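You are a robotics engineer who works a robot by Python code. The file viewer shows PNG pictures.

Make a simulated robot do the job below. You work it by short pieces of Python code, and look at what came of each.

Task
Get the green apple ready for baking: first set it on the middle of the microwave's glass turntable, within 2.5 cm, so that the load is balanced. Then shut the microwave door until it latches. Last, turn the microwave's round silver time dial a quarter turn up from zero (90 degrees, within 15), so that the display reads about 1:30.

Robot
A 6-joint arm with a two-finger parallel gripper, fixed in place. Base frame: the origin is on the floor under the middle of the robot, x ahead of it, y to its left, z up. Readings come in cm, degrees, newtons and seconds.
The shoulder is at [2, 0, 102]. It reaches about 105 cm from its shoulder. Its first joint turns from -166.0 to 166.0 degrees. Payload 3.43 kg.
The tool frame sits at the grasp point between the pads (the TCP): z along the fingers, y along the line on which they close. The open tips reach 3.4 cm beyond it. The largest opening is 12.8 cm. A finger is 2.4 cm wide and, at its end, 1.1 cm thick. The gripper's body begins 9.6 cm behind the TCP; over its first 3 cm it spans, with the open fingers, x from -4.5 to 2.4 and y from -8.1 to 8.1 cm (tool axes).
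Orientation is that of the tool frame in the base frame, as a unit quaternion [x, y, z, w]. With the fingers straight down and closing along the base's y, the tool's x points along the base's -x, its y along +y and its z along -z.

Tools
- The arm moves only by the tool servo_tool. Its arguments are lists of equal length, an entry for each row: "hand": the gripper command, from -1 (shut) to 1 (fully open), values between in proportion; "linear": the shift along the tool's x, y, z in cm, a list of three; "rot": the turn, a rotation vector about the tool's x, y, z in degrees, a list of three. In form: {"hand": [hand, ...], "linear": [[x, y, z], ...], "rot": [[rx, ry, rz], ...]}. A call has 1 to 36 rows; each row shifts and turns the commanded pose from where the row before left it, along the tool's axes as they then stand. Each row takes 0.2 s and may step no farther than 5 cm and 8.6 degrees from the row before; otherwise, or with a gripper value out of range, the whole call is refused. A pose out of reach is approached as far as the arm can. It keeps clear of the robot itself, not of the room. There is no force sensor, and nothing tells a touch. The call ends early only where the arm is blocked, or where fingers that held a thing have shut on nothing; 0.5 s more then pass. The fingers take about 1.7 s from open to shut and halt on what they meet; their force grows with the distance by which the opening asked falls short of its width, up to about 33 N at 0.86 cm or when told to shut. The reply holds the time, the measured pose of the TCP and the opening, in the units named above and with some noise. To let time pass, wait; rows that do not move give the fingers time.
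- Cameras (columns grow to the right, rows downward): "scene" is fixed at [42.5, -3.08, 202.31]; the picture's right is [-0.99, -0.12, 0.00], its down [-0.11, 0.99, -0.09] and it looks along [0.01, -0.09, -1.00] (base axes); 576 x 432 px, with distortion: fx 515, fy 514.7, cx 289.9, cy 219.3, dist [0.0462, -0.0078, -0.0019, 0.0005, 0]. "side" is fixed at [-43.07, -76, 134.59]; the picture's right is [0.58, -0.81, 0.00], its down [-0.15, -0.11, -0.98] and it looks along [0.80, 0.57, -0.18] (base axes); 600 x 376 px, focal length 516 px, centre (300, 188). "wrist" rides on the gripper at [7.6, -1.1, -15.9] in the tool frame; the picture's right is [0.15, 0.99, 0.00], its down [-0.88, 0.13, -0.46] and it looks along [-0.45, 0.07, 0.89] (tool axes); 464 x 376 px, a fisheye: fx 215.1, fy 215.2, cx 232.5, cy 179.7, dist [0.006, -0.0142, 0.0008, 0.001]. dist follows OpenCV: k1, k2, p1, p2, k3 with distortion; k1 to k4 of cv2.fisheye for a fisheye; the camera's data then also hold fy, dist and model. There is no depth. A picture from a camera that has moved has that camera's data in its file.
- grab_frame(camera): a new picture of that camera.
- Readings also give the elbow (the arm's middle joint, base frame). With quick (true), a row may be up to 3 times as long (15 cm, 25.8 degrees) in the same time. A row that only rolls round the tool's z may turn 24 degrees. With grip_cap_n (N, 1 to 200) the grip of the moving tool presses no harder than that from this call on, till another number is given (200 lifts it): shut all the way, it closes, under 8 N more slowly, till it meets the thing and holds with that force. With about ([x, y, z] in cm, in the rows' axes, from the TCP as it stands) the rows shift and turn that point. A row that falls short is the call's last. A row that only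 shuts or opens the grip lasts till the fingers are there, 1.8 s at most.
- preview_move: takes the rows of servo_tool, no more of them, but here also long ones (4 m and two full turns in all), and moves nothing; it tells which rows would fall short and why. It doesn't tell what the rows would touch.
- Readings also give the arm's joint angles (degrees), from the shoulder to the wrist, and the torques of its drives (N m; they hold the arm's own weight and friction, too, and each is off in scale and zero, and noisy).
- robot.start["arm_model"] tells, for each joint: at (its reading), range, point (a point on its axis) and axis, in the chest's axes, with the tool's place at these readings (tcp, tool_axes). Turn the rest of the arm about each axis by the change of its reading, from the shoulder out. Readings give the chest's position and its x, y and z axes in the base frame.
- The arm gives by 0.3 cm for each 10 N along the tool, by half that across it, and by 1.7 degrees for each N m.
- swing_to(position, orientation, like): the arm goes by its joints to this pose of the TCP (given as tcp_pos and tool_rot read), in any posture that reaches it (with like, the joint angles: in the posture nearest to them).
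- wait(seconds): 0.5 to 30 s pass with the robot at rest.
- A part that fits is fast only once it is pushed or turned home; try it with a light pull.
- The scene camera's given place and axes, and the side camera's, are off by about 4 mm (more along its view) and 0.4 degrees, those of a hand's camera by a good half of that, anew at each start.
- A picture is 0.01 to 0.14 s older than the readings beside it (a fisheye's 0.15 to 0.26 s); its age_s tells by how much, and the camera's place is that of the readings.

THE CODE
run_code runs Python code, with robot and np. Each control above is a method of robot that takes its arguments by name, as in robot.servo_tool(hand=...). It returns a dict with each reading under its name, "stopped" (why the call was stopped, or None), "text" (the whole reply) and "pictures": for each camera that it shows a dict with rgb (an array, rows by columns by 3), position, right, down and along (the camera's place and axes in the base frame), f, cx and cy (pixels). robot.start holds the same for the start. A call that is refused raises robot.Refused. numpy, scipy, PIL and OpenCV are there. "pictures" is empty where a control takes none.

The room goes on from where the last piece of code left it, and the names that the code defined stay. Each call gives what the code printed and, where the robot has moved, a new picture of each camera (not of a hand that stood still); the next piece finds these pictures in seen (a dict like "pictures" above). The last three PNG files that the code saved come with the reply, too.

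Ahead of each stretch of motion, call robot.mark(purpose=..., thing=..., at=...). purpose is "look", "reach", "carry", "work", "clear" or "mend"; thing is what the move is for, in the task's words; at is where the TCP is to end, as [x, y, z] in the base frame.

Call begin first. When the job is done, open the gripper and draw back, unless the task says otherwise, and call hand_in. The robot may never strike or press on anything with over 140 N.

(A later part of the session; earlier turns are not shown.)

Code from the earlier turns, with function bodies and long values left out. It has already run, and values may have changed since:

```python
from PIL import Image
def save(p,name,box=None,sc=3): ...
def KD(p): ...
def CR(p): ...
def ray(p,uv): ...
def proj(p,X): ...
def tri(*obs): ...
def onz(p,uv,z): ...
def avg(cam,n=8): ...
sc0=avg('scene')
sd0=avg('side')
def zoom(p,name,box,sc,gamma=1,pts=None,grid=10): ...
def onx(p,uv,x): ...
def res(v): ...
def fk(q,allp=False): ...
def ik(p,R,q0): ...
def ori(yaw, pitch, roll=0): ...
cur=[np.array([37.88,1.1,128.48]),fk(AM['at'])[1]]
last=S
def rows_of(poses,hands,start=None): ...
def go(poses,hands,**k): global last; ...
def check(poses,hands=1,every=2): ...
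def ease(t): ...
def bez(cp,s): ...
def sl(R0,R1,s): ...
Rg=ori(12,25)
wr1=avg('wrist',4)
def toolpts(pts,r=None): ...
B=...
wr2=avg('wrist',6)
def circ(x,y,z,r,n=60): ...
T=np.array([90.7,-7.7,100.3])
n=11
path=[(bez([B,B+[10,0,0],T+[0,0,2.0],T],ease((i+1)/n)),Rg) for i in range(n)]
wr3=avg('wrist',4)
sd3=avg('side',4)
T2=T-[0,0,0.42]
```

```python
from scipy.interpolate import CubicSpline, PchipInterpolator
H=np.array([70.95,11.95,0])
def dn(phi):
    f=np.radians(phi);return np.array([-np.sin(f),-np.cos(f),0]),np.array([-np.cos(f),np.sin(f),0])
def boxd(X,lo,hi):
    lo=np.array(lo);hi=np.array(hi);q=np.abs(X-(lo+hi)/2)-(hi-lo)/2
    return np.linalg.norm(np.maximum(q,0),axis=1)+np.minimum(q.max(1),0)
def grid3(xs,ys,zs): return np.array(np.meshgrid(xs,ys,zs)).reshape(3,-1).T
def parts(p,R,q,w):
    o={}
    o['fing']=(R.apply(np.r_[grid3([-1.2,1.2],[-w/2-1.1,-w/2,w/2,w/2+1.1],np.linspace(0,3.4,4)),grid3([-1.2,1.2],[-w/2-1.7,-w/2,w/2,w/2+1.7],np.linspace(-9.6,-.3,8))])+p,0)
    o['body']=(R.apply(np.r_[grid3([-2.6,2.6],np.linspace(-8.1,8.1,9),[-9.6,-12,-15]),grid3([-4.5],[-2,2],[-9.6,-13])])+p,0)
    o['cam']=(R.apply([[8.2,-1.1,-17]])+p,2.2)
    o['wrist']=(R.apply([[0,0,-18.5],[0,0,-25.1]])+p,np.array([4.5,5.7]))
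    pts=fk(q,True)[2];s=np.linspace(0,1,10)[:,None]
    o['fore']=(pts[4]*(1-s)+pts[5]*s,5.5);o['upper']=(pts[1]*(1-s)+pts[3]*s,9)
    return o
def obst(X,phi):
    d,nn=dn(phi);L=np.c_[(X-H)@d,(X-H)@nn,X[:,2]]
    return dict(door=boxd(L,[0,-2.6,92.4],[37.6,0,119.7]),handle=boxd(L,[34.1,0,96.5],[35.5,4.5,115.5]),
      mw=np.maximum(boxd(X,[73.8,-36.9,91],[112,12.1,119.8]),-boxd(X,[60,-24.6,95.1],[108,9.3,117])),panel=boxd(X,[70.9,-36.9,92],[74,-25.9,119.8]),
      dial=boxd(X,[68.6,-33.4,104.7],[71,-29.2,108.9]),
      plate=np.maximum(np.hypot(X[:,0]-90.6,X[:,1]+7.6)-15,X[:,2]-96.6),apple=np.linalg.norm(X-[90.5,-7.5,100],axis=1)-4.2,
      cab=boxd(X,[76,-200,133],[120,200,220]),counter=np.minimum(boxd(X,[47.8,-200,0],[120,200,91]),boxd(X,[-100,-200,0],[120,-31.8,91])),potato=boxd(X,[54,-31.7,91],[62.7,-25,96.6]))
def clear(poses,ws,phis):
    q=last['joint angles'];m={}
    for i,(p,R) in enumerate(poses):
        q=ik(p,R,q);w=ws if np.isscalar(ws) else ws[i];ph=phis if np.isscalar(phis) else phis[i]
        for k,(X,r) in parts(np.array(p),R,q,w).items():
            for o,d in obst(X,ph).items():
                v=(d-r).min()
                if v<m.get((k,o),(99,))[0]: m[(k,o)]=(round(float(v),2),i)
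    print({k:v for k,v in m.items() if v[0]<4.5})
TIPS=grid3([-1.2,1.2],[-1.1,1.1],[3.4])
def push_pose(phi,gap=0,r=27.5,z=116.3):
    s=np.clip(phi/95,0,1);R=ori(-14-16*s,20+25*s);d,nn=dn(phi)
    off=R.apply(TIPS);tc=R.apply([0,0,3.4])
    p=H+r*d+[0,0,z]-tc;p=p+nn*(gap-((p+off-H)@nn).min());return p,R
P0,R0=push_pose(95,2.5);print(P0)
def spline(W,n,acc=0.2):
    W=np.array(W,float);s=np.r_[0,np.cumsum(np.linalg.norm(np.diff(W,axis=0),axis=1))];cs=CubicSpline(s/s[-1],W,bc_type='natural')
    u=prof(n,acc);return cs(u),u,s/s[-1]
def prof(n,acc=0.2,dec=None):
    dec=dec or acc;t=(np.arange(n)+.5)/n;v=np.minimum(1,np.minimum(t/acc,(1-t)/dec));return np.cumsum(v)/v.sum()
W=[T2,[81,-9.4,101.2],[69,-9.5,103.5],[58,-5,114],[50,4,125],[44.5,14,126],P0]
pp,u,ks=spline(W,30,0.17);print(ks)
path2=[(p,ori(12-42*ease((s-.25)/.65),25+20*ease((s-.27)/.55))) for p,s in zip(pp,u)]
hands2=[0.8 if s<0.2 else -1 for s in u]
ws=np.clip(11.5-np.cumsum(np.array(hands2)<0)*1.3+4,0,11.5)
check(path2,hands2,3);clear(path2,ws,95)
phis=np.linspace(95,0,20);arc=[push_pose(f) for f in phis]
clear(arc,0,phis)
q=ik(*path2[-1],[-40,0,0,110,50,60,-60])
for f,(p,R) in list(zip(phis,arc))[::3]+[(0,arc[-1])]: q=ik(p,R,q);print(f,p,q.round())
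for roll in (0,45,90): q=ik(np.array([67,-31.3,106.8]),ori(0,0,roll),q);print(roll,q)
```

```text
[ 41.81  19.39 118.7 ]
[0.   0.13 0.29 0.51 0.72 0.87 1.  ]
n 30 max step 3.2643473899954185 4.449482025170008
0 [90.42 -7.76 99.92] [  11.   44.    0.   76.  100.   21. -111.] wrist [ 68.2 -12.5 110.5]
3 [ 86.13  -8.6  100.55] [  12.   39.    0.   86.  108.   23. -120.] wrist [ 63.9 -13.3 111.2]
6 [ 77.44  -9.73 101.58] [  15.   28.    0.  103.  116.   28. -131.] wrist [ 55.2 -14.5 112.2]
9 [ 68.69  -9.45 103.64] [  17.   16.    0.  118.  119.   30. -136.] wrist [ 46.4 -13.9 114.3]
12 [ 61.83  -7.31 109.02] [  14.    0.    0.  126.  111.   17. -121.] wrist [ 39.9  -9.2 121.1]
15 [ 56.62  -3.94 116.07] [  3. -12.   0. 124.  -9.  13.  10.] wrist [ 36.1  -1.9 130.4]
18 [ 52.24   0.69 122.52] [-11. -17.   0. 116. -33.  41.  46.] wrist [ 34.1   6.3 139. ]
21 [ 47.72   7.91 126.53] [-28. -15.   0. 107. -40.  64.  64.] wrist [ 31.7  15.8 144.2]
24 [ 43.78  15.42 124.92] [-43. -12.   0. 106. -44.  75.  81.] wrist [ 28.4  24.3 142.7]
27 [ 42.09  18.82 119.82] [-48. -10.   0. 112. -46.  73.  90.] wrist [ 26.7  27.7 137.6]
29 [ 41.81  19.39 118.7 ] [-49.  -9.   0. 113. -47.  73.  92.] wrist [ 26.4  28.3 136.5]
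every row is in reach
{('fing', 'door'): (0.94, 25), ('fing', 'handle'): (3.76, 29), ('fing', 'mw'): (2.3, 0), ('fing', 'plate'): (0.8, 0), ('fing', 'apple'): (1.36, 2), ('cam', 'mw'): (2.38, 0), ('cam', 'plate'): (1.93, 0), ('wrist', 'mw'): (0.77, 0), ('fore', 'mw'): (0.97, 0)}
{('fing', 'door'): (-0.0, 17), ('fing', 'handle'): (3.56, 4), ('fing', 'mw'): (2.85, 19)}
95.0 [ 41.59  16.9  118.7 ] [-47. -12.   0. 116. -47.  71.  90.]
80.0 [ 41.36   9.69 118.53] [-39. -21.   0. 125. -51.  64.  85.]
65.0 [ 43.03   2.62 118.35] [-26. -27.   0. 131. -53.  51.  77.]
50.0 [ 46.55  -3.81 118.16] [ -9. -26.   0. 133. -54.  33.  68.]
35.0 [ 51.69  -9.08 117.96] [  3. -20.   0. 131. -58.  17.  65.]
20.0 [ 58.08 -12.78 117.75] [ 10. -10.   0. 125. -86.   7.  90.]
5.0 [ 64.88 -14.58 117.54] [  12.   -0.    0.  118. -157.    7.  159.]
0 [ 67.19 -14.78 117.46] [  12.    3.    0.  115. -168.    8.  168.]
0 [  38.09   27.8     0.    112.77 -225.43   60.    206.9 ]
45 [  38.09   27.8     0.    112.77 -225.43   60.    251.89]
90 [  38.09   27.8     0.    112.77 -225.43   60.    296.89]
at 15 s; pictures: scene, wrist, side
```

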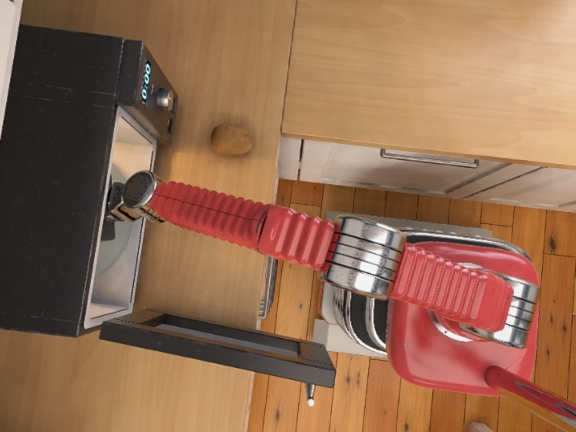

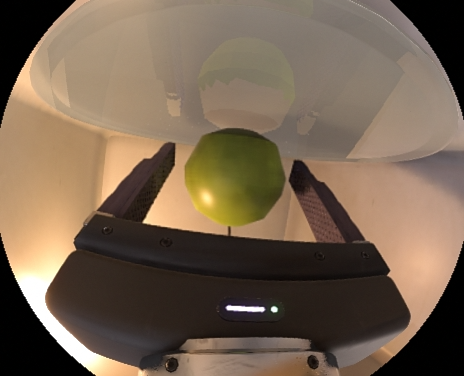

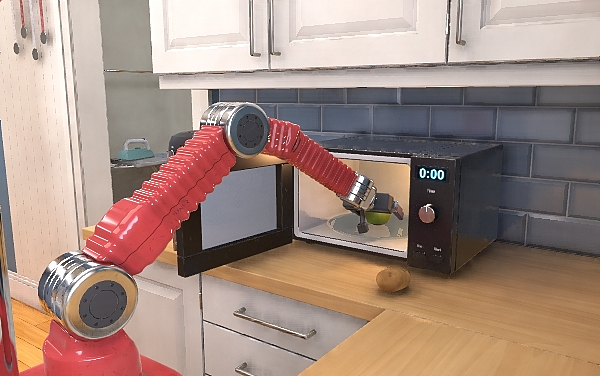

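```python
def push_pose(phi,gap=0,r=27.5,z=116.3):
    s=np.clip(phi/95,0,1);R=ori(4-32*s,32+13*(1-(1-s)**3));d,nn=dn(phi)
    off=R.apply(TIPS);tc=R.apply([0,0,3.4])
    p=H+r*d+[0,0,z]-tc;p=p+nn*(gap-((p+off-H)@nn).min());return p,R
P0,R0=push_pose(95,2.2);print(P0)
W=[T2,[81,-9.4,101.2],[69,-9.5,103.5],[58.5,-5.5,114],[50.5,4,125],[44,16.2,126],P0]
pp,u,ks=spline(W,28,0.17);print(ks)
path2=[(p,ori(12-40*ease((s-.3)/.65),25+20*ease((s-.2)/.35))) for p,s in zip(pp,u)]
hands2=[0.8 if s<0.2 else -1 for s in u]
ws=np.clip(11.5-np.cumsum(np.array(hands2)<0)*1.3+4,0,11.5)
check(path2,hands2,2);clear(path2,ws,95)
phis=np.linspace(95,0,20);arc=[push_pose(f) for f in phis]
clear(arc,0,phis)
q=ik(*path2[-1],[-40,0,0,110,50,60,-60])
for f,(p,R) in list(zip(phis,arc))[::3]+[(0,arc[-1])]: q=ik(p,R,q);print(f,p,q.round())
for roll in (0,45,90): q=ik(np.array([67,-31.3,106.8]),ori(0,0,roll),q);print(roll,q)
```

```text
[ 41.74  19.01 118.7 ]
[0.   0.13 0.29 0.49 0.71 0.89 1.  ]
n 28 max step 3.73385283589856 4.15308483374224
0 [90.37 -7.77 99.93] [  11.   44.    0.   76.  100.   21. -111.] wrist [ 68.1 -12.5 110.5]
2 [ 87.72  -8.3  100.33] [  12.   41.    0.   82.  105.   22. -117.] wrist [ 65.5 -13.  110.9]
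4 [ 82.34  -9.23 101.05] [  13.   34.    0.   94.  112.   25. -126.] wrist [ 60.1 -14.  111.7]
6 [ 75.71  -9.79 101.76] [  16.   26.    0.  106.  117.   28. -133.] wrist [ 53.5 -14.5 112.4]
8 [ 69.41  -9.55 103.32] [  17.   17.    0.  115.  111.   27. -128.] wrist [ 47.7 -14.2 115.1]
10 [ 64.2   -8.41 106.89] [ 16.   7.   0. 119.  84.  22. -99.] wrist [ 43.9 -12.2 121.2]
12 [ 60.02  -6.49 111.82] [ 12.  -3.   0. 118.  38.  22. -49.] wrist [ 41.3  -8.5 128.5]
14 [ 56.56  -3.96 116.92] [  6. -10.   0. 116.   8.  29. -10.] wrist [ 38.8  -3.8 134.7]
16 [ 53.46  -0.57 121.47] [ -3. -15.   0. 114. -14.  38.  19.] wrist [ 35.9   2.  139.2]
18 [ 50.35   4.27 125.15] [-16. -17.   0. 110. -29.  50.  44.] wrist [ 33.3   9.2 142.9]
20 [ 47.05  10.51 127.3 ] [-31. -15.   0. 106. -39.  65.  63.] wrist [ 30.7  17.3 145. ]
22 [ 44.17  15.92 126.25] [-42. -12.   0. 105. -44.  74.  77.] wrist [ 28.3  24.  144. ]
24 [ 42.5   18.25 121.92] [-47. -11.   0. 110. -45.  73.  85.] wrist [ 26.8  26.6 139.7]
26 [ 41.82  18.93 119.07] [-48. -11.   0. 114. -46.  71.  90.] wrist [ 26.1  27.3 136.8]
27 [ 41.74  19.01 118.7 ] [-49. -11.   0. 114. -47.  71.  90.] wrist [ 26.1  27.3 136.5]
every row is in reach
{('fing', 'door'): (1.66, 24), ('fing', 'handle'): (3.76, 27), ('fing', 'mw'): (2.31, 0), ('fing', 'plate'): (0.81, 0), ('fing', 'apple'): (1.37, 2), ('body', 'mw'): (4.39, 4), ('cam', 'mw'): (2.38, 0), ('cam', 'plate'): (1.97, 0), ('wrist', 'mw'): (0.76, 0), ('fore', 'mw'): (0.96, 0)}
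{('fing', 'door'): (-0.0, 18), ('fing', 'handle'): (3.76, 2), ('fing', 'mw'): (2.85, 19)}
95.0 [ 41.55  16.81 118.7 ] [-46. -13.   0. 116. -46.  70.  88.]
80.0 [ 41.41   9.48 118.7 ] [-35. -23.   0. 124. -44.  60.  75.]
65.0 [ 43.14   2.32 118.69] [-18. -28.   0. 127. -35.  47.  53.]
50.0 [ 46.63  -4.17 118.65] [  0. -25.   0. 126. -16.  34.  22.]
35.0 [ 51.67  -9.54 118.56] [ 13. -17.   0. 121.   8.  28. -10.]
20.0 [ 57.91 -13.41 118.42] [ 19.  -7.   0. 114.  30.  26. -38.]
5.0 [ 64.93 -15.49 118.2 ] [ 21.   3.   0. 106.  50.  26. -60.]
0 [ 67.36 -15.75 118.1 ] [ 21.   6.   0. 103.  56.  26. -68.]
0 [  38.09   27.8     0.    112.77  134.57   60.   -153.1 ]
45 [  38.09   27.8     0.    112.77  134.57   60.   -108.11]
90 [ 38.09  27.8    0.   112.77 134.57  60.   -63.11]
at 15 s; pictures: scene, wrist, side
```

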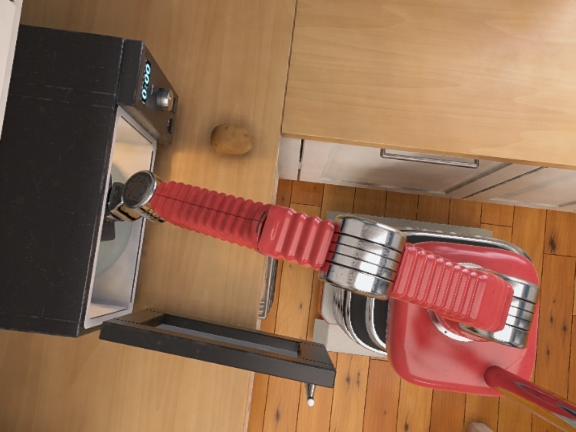

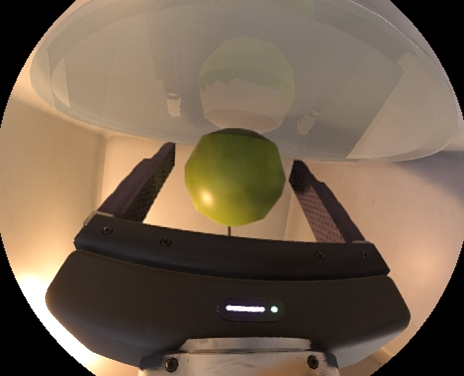

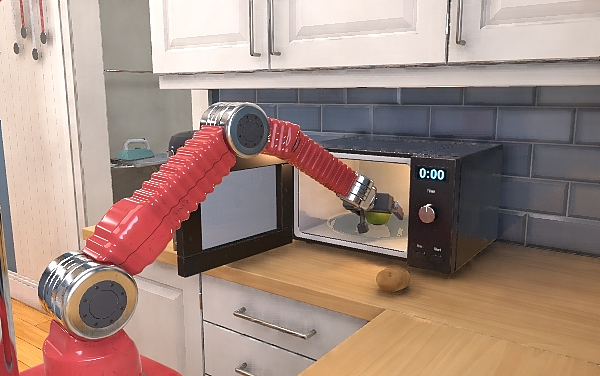

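```python
E=np.array([67,-9.8,104])
pp,u,ks=spline([T2,[81,-9.4,101.2],E],10,0.35)
pa=[(p,ori(12,25+4*ease((s-.6)/.4))) for p,s in zip(pp,u)];ha=[0.8 if s<0.6 else -1 for s in u]
pp,u,ks=spline([E,[58.5,-5.3,115],[50.5,4,125.3],[44,16.4,126.2],P0],20,0.22)
pb=[(p,ori(12-40*ease(s/.93),29+16*ease(s/.35))) for p,s in zip(pp,u)]
check(pa+pb,-1,3);clear(pa+pb,[11.5]*12+[6]*8+[0]*10,95)
robot.mark(purpose='clear',thing='green apple',at=E.tolist())
go(pa,ha)
wr4=last['pictures'].get('wrist');sd4=robot.grab_frame(camera='side')['pictures']['side']
if last['stopped'] is None:
    robot.mark(purpose='reach',thing='microwave door',at=P0.tolist())
    go(pb,-1)
sd5=avg('side',4)
zoom(sd5,'a.png',(310,180,420,260),10,1.0,proj(sd5,[[90.6,-7.6,96.1],[90.6,-7.6,100]]))
```

```text
n 30 max step 3.868355927338859 5.052989027122524
0 [90.19 -7.81 99.94] [  11.   44.    0.   77.  101.   21. -111.] wrist [ 67.9 -12.5 110.6]
3 [ 82.48  -9.21 100.97] [  13.   34.    0.   93.  112.   25. -126.] wrist [ 60.2 -13.9 111.6]
6 [ 71.65  -9.85 102.99] [  17.   20.    0.  112.  112.   28. -129.] wrist [ 49.8 -14.5 114.4]
9 [ 67.   -9.8 104. ] [  18.   13.    0.  118.  107.   27. -125.] wrist [ 45.5 -14.4 116.2]
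12 [ 64.91  -8.85 106.63] [  17.    8.    0.  120.   98.   25. -115.] wrist [ 43.7 -13.1 119.4]
15 [ 59.42  -5.92 113.75] [ 11.  -5.   0. 117.  32.  24. -41.] wrist [ 40.7  -7.6 130.4]
18 [ 54.21  -1.39 120.95] [ -1. -14.   0. 114.  -8.  36.  12.] wrist [ 36.6   0.5 138.7]
21 [ 49.19   6.4  126.44] [-21. -17.   0. 108. -33.  56.  50.] wrist [ 32.3  11.9 144.2]
24 [ 44.47  15.6  126.84] [-41. -13.   0. 104. -43.  73.  75.] wrist [ 28.6  23.5 144.6]
27 [ 42.11  18.71 120.35] [-48. -11.   0. 112. -46.  72.  88.] wrist [ 26.4  27.  138.1]
29 [ 41.74  19.01 118.7 ] [-49. -11.   0. 114. -47.  71.  90.] wrist [ 26.1  27.3 136.5]
every row is in reach
{('fing', 'door'): (1.88, 26), ('fing', 'handle'): (3.76, 29), ('fing', 'mw'): (2.32, 0), ('fing', 'plate'): (0.82, 0), ('fing', 'apple'): (1.37, 1), ('body', 'mw'): (4.41, 3), ('cam', 'mw'): (2.4, 0), ('cam', 'plate'): (2.16, 0), ('wrist', 'mw'): (0.75, 0), ('fore', 'mw'): (0.95, 0)}
time: 17.8
tcp_pos: [66.92, -9.83, 104.1]
tool_rot: [-0.091, 0.857, 0.054, 0.504]
gripper_width: 8.04
joint angles: [18.3, 13.0, 0.0, 118.3, 106.8, 27.5, -124.7]
joint torques: [-0.13, -21.2, -0.31, -8.18, 0.44, 0.68, 0.1]
elbow: [14.52, -4.21, 139.9]
joints allow a turn about the tool's z of: [290.0, -50.0]
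chest position: [0.0, 0.08, 101.78]
chest axes: [[1.0, 0.0, -0.0003], [0.0, 1.0, 0.0], [0.0003, 0.0, 1.0]]
stopped None err [-0.08 -0.03  0.1 ] [0.03 0.08 0.15]
time: 22.6
tcp_pos: [41.89, 19.04, 118.94]
tool_rot: [0.222, 0.897, -0.093, 0.371]
gripper_width: 0.0
joint angles: [-48.6, -10.9, 0.0, 113.7, -46.4, 71.4, 89.7]
joint torques: [0.13, -9.95, -0.31, -9.51, -0.82, -0.04, 0.05]
elbow: [-0.65, -2.54, 141.92]
joints allow a turn about the tool's z of: [80.0, -260.0]
chest position: [-0.01, 0.08, 101.78]
chest axes: [[1.0, 0.0, -0.0002], [0.0, 1.0, 0.0], [0.0002, 0.0, 1.0]]
stopped None err [0.15 0.03 0.24] [-0.09  0.08  0.15]
at 23 s; pictures: scene, wrist, side, a.png
```

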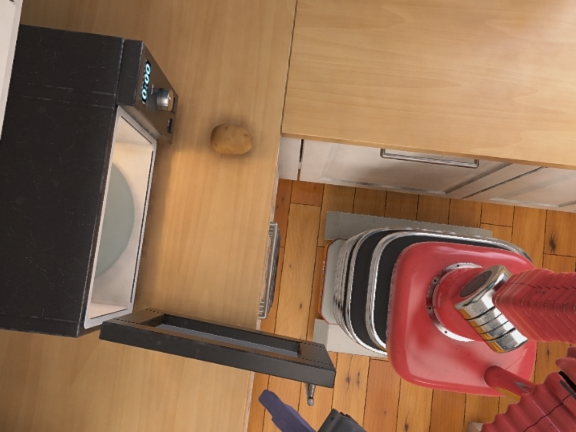

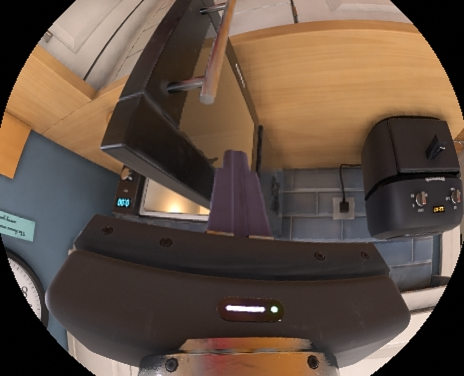

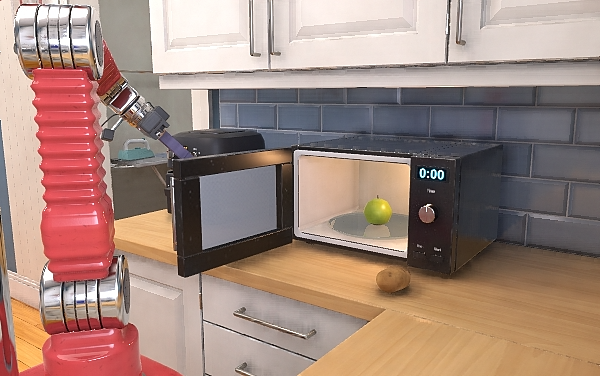

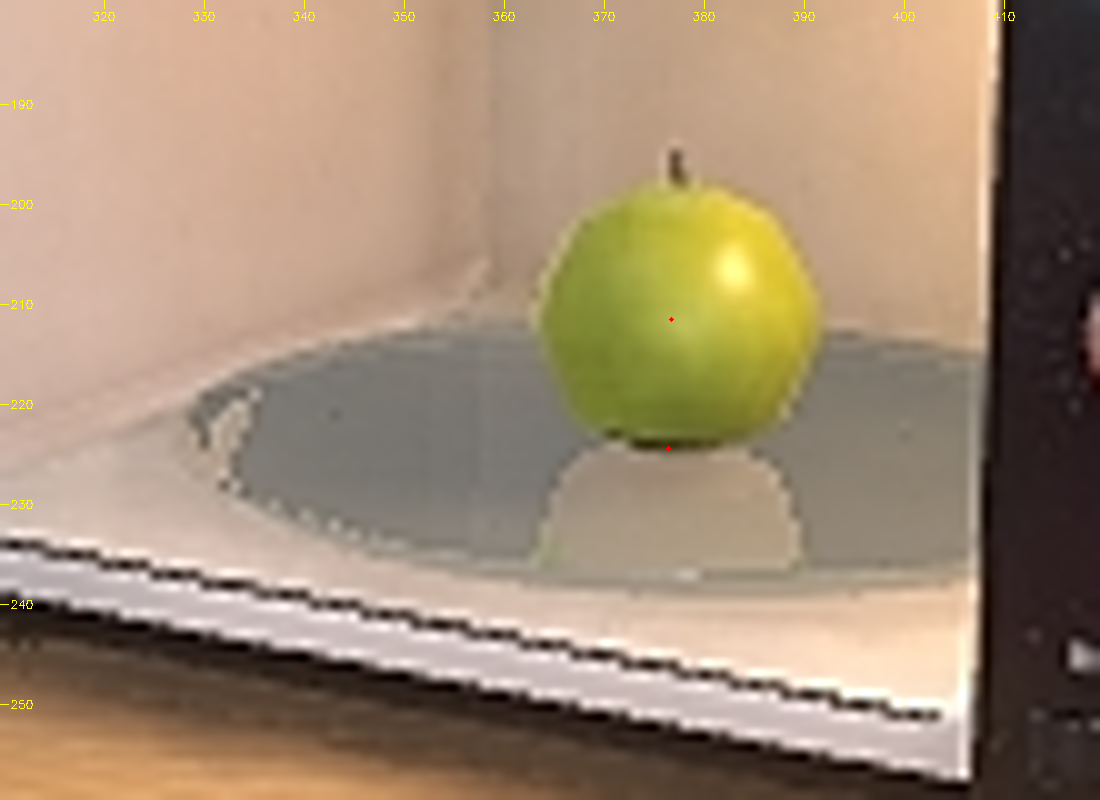

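```python
u=prof(28,0.2,0.35);ph=99.6-u*(99.6-0.4)
arc=[push_pose(min(f,95),max(f-95,0)*0.48) for f in ph]
check(arc,-1,4)
robot.mark(purpose='work',thing='microwave door',at=arc[-1][0].tolist())
go(arc,-1)
sc6=avg('scene',4);sd6=avg('side',4)
zoom(sc6,'a.png',(70,25,230,345),4,0.6)
zoom(sd6,'b.png',(280,120,480,300),6,0.6)
```

```text
n 28 max step 2.404584383341078 1.947413776275076
0 [ 41.72  18.81 118.7 ] [-48. -11.   0. 114. -47.  71.  90.] wrist [ 26.   27.1 136.5]
4 [ 41.26  13.74 118.7 ] [-43. -18.   0. 120. -46.  66.  84.] wrist [ 25.3  21.5 136.5]
8 [ 42.46   4.31 118.69] [-23. -27.   0. 127. -38.  51.  60.] wrist [ 25.6  10.2 136.4]
12 [ 46.71  -4.27 118.64] [  1. -25.   0. 126. -16.  34.  22.] wrist [ 29.   -0.3 135.9]
16 [ 53.56 -10.96 118.52] [ 15. -14.   0. 119.  15.  27. -20.] wrist [ 34.7  -8.9 134.9]
20 [ 61.3  -14.67 118.32] [ 20.  -2.   0. 110.  40.  26. -49.] wrist [ 41.1 -14.6 133.3]
24 [ 66.08 -15.64 118.15] [ 21.   4.   0. 105.  53.  26. -64.] wrist [ 45.1 -16.8 131.8]
27 [ 67.17 -15.74 118.11] [ 21.   6.   0. 104.  56.  26. -67.] wrist [ 46.  -17.2 131.5]
every row is in reach
time: 28.7
tcp_pos: [67.1, -15.74, 118.17]
tool_rot: [-0.029, 0.875, 0.016, 0.484]
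gripper_width: 0.0
joint angles: [21.4, 5.6, 0.0, 103.8, 55.5, 26.0, -66.7]
joint torques: [-0.41, -19.36, -0.3, -10.11, 0.35, -0.44, 0.14]
elbow: [9.4, -3.0, 141.24]
joints allow a turn about the tool's z of: [240.0, -100.0]
chest position: [0.0, 0.08, 101.78]
chest axes: [[1.0, 0.0, -0.0003], [0.0, 1.0, 0.0], [0.0003, 0.0, 1.0]]
stopped None err [-0.07 -0.    0.06] [-0.   -0.06 -0.07]
at 29 s; pictures: scene, wrist, side, a.png, b.png
```

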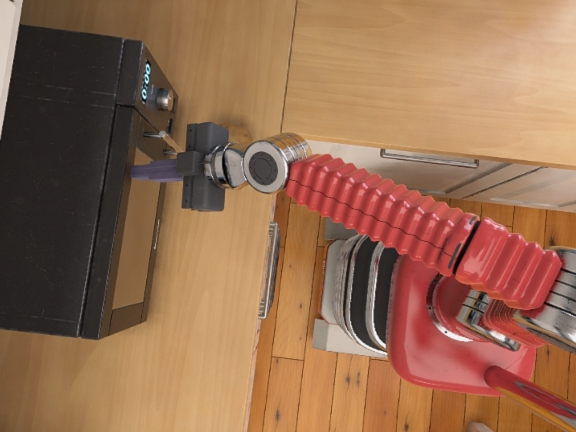

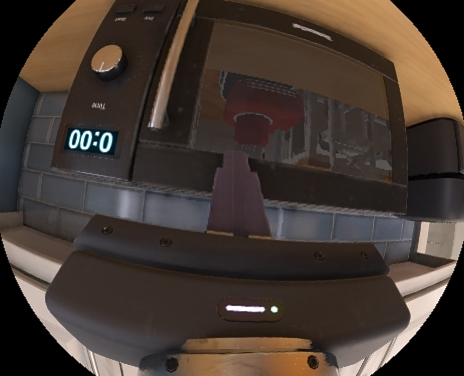

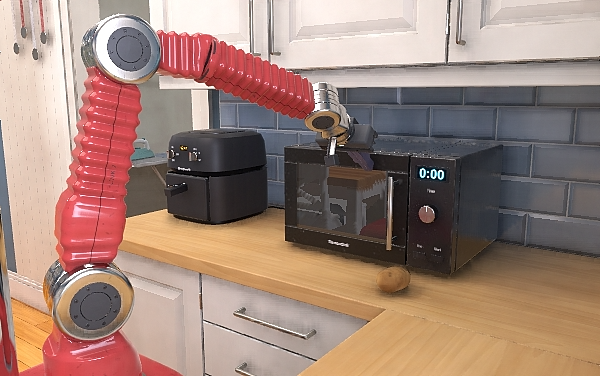

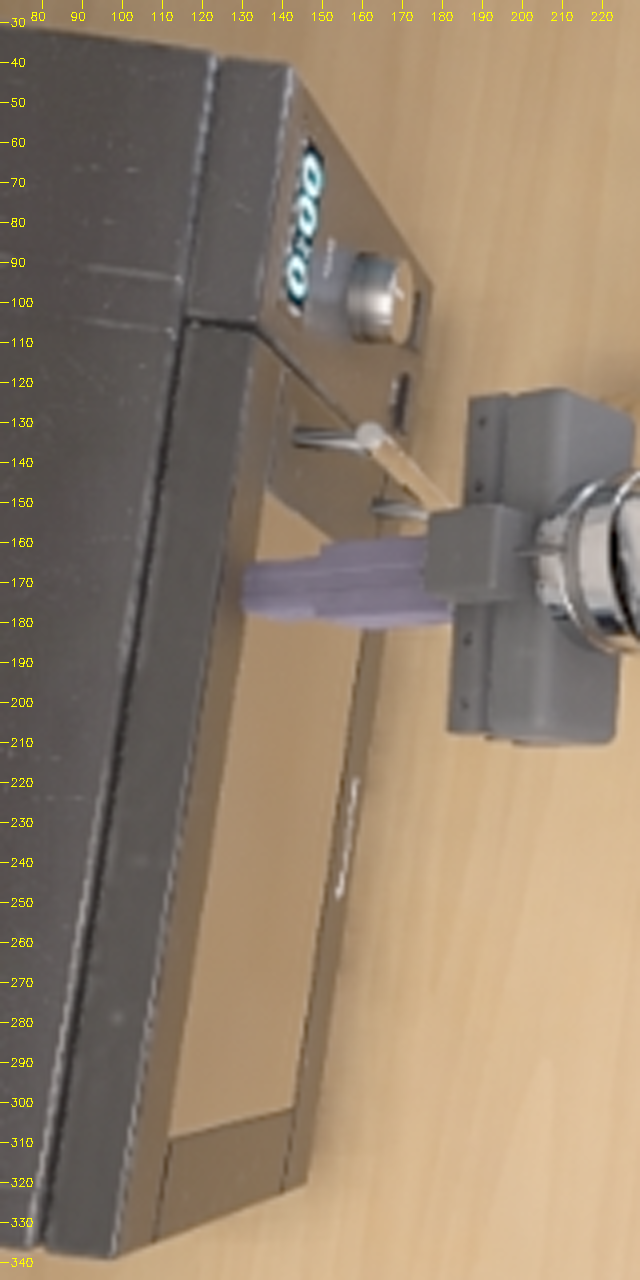

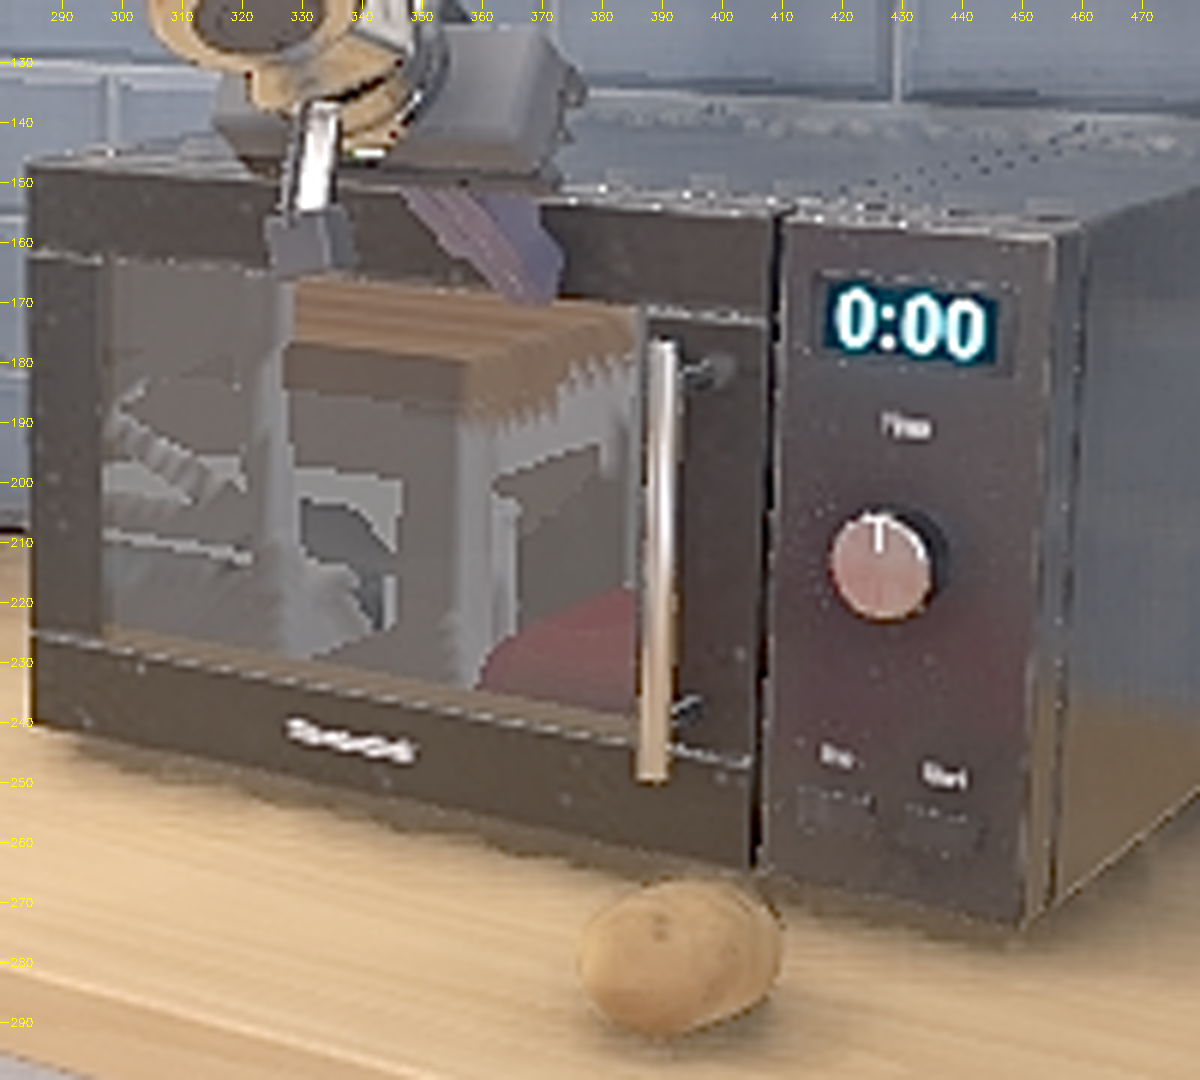

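```python
wr6=avg('wrist',6)
p,R=cur
robot.mark(purpose='work',thing='microwave door',at=(p+[0.6,0,0]).tolist())
go([(p+[0.3,0,0],R),(p+[0.6,0,0],R)],-1)
sc7=avg('scene',4)
zoom(sc6,'t1.png',(100,75,180,185),9,0.6);zoom(sc7,'t2.png',(100,75,180,185),9,0.6)
Image.fromarray(np.hstack([np.array(Image.open('t1.png')),np.array(Image.open('t2.png'))])).save('a.png')
import os;os.remove('t1.png');os.remove('t2.png')
def dcirc(x,y,z,r,n=24):
    th=np.linspace(0,2*np.pi,n);return np.c_[th*0+x,y+r*np.cos(th),z+r*np.sin(th)]
zoom(wr6,'b.png',(70,0,200,120),10,0.6,proj(wr6,dcirc(68.6,-31.25,106.85,2.05)))
```

```text
time: 29.3
tcp_pos: [67.22, -15.81, 118.36]
tool_rot: [-0.029, 0.876, 0.016, 0.481]
gripper_width: 0.0
joint angles: [21.3, 5.9, 0.0, 103.2, 54.6, 26.3, -65.8]
joint torques: [-1.66, -16.66, -0.29, -13.45, 1.33, -2.01, 0.06]
elbow: [9.69, -3.26, 141.36]
joints allow a turn about the tool's z of: [240.0, -100.0]
chest position: [-0.06, 0.08, 101.78]
chest axes: [[1.0, 0.0, 0.0003], [0.0, 1.0, 0.0], [-0.0003, 0.0, 1.0]]
stopped None err [-0.55 -0.07  0.25] [-0.01  0.29 -0.07]
at 29 s; pictures: scene, wrist, side, a.png, b.png
```

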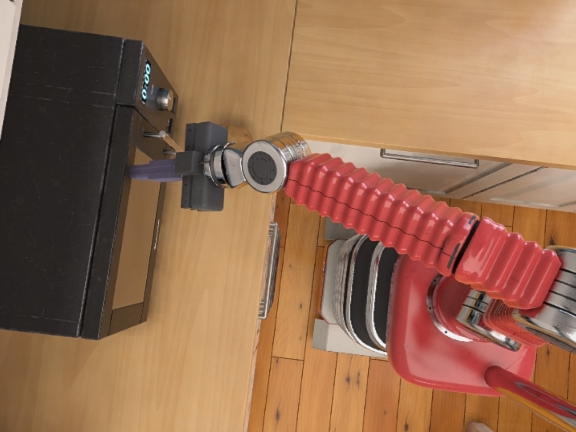

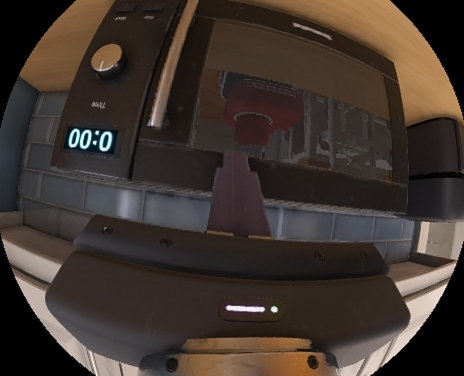

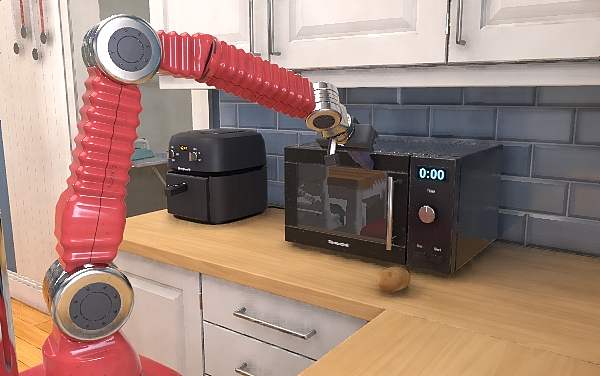

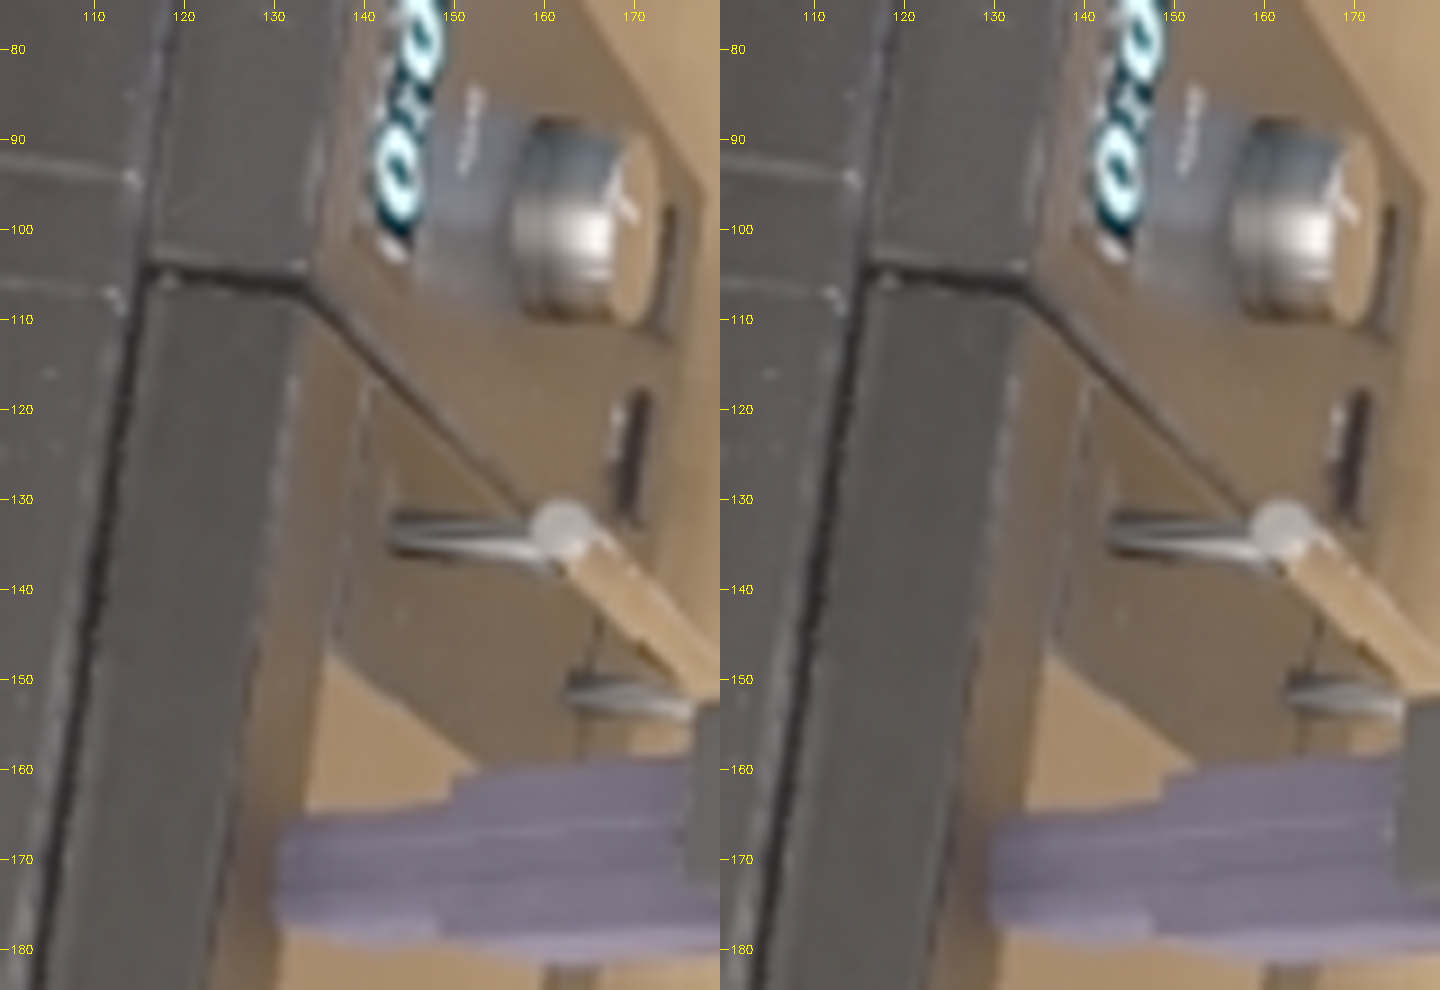

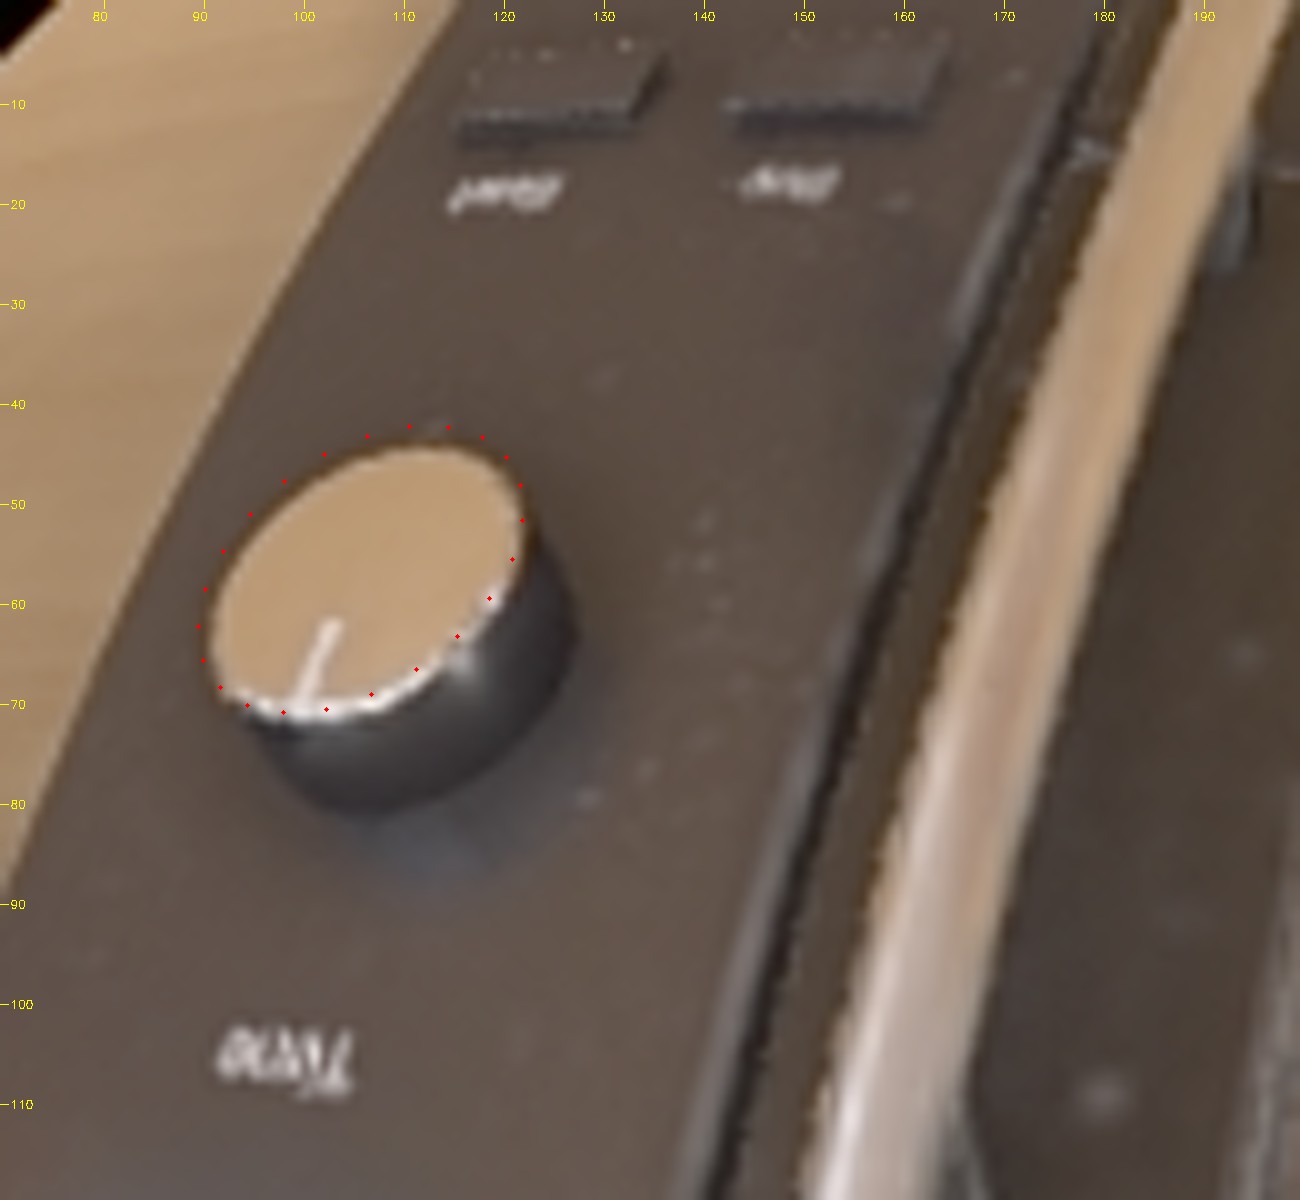

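```python
print(tri((wr6,(106.2,57.6)),(wr1,(58,227))),tri((wr6,(106.2,57.6)),(wr1,(58,227)),(sc0,(169.2,98.9)),(sd0,(426.3,214))))
D=np.array([64.0,-31.25,106.8]);Rd=ori(0,0,0)
p,R=cur;u=prof(17,0.3,0.35)
pc=[(bez([p,p+[-12,-1,-1],D+[-10,0,0.5],D],s),sl(R,Rd,ease((s-.05)/.85))) for s in u]
hc=[-1 if s<0.06 else 0.1 for s in u]
check(pc,hc,2);clear(pc[1:],[0]*3+[3]*2+[7]*11,0)
clear([(D+[2.9,0,0],ori(0,0,r)) for r in range(0,91,15)],4.1,0)
```

```text
(array([ 68.75, -31.31, 106.96]), array([0.17, 0.17])) (array([ 68.8 , -31.41, 106.87]), array([0.22, 0.18, 0.09, 0.18]))
n 17 max step 2.6094233068537296 4.910724910008301
0 [ 67.46 -15.77 118.08] [ 21.   6.   0. 103.  56.  26. -67.] wrist [ 46.3 -17.2 131.4]
2 [ 65.18 -16.2  117.73] [ 23.   4.   0. 107.  59.  26. -71.] wrist [ 44.  -17.6 131.1]
4 [ 61.49 -17.95 116.44] [ 27.   0.   0. 115.  74.  28. -88.] wrist [ 39.6 -19.3 128.6]
6 [ 58.51 -21.36 114.03] [  34.    0.    0.  123.  102.   34. -119.] wrist [ 35.1 -22.4 123. ]
8 [ 57.5  -25.26 111.29] [  40.    6.    0.  127.  120.   48. -141.] wrist [ 32.9 -25.8 116.2]
10 [ 58.52 -28.74 108.8 ] [  43.   16.    0.  126.  128.   60. -151.] wrist [ 33.5 -28.9 110.2]
12 [ 60.97 -30.7  107.33] [  42.   22.    0.  122.  132.   64. -154.] wrist [ 35.9 -30.7 107.4]
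14 [ 63.15 -31.21 106.87] [  41.   25.    0.  118.  133.   63. -154.] wrist [ 38.1 -31.2 106.9]
16 [ 64.   -31.25 106.8 ] [  40.   25.    0.  117.  133.   62. -154.] wrist [ 38.9 -31.2 106.8]
every row is in reach
{('fing', 'door'): (0.79, 0), ('fing', 'handle'): (2.23, 3), ('fing', 'mw'): (3.64, 0), ('fing', 'panel'): (3.5, 15), ('fing', 'dial'): (1.81, 15)}
{('fing', 'door'): (2.34, 1), ('fing', 'handle'): (3.77, 1), ('fing', 'mw'): (3.5, 6), ('fing', 'panel'): (0.6, 6), ('fing', 'dial'): (-0.43, 5), ('body', 'potato'): (1.7, 5), ('cam', 'potato'): (2.36, 1)}
at 29 s; pictures: scene, wrist, side
```

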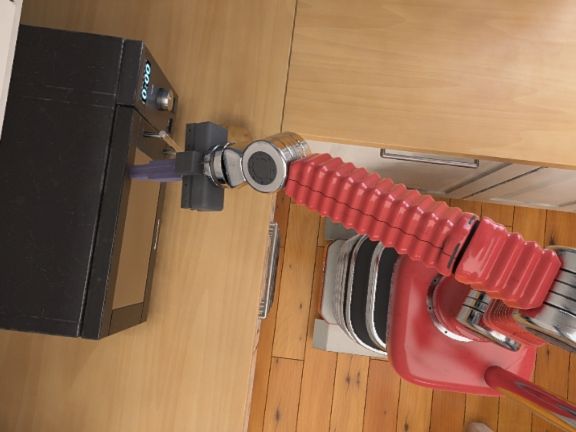

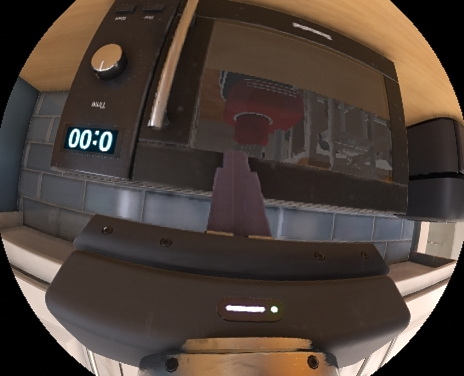

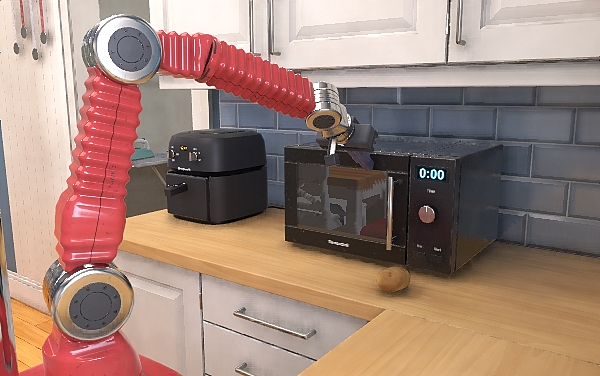

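```python
robot.mark(purpose='reach',thing='time dial',at=[66.9,-31.3,106.8])
go(pc,hc)
wr8=avg('wrist',6);sc8=avg('scene',4);sd8=avg('side',4)
w=last['gripper_width']/2
X=toolpts([[1.2,w,3.4],[-1.2,w,3.4],[1.2,-w,3.4],[-1.2,-w,3.4],[0,0,4.7]])
zoom(wr8,'a.png',(170,110,300,200),10,0.7,proj(wr8,X))
zoom(sc8,'b.png',(105,60,235,150),10,0.7,proj(sc8,X))
zoom(sd8,'c.png',(360,160,470,300),8,0.7,proj(sd8,X))
```

```text
time: 33.0
tcp_pos: [63.9, -31.23, 106.88]
tool_rot: [0.0, 0.706, 0.003, 0.708]
gripper_width: 6.96
joint angles: [40.3, 25.2, 0.0, 117.1, 132.9, 62.4, -153.2]
joint torques: [0.1, -25.21, -0.36, -7.32, 0.55, 1.15, 0.1]
elbow: [17.74, -13.25, 136.41]
joints allow a turn about the tool's z of: [320.0, -20.0]
chest position: [0.0, 0.08, 101.78]
chest axes: [[1.0, 0.0, -0.0003], [0.0, 1.0, 0.0], [0.0003, 0.0, 1.0]]
stopped None err [-0.1   0.02  0.08] [ 0.24 -0.16  0.24]
at 33 s; pictures: scene, wrist, side, a.png, b.png, c.png
```

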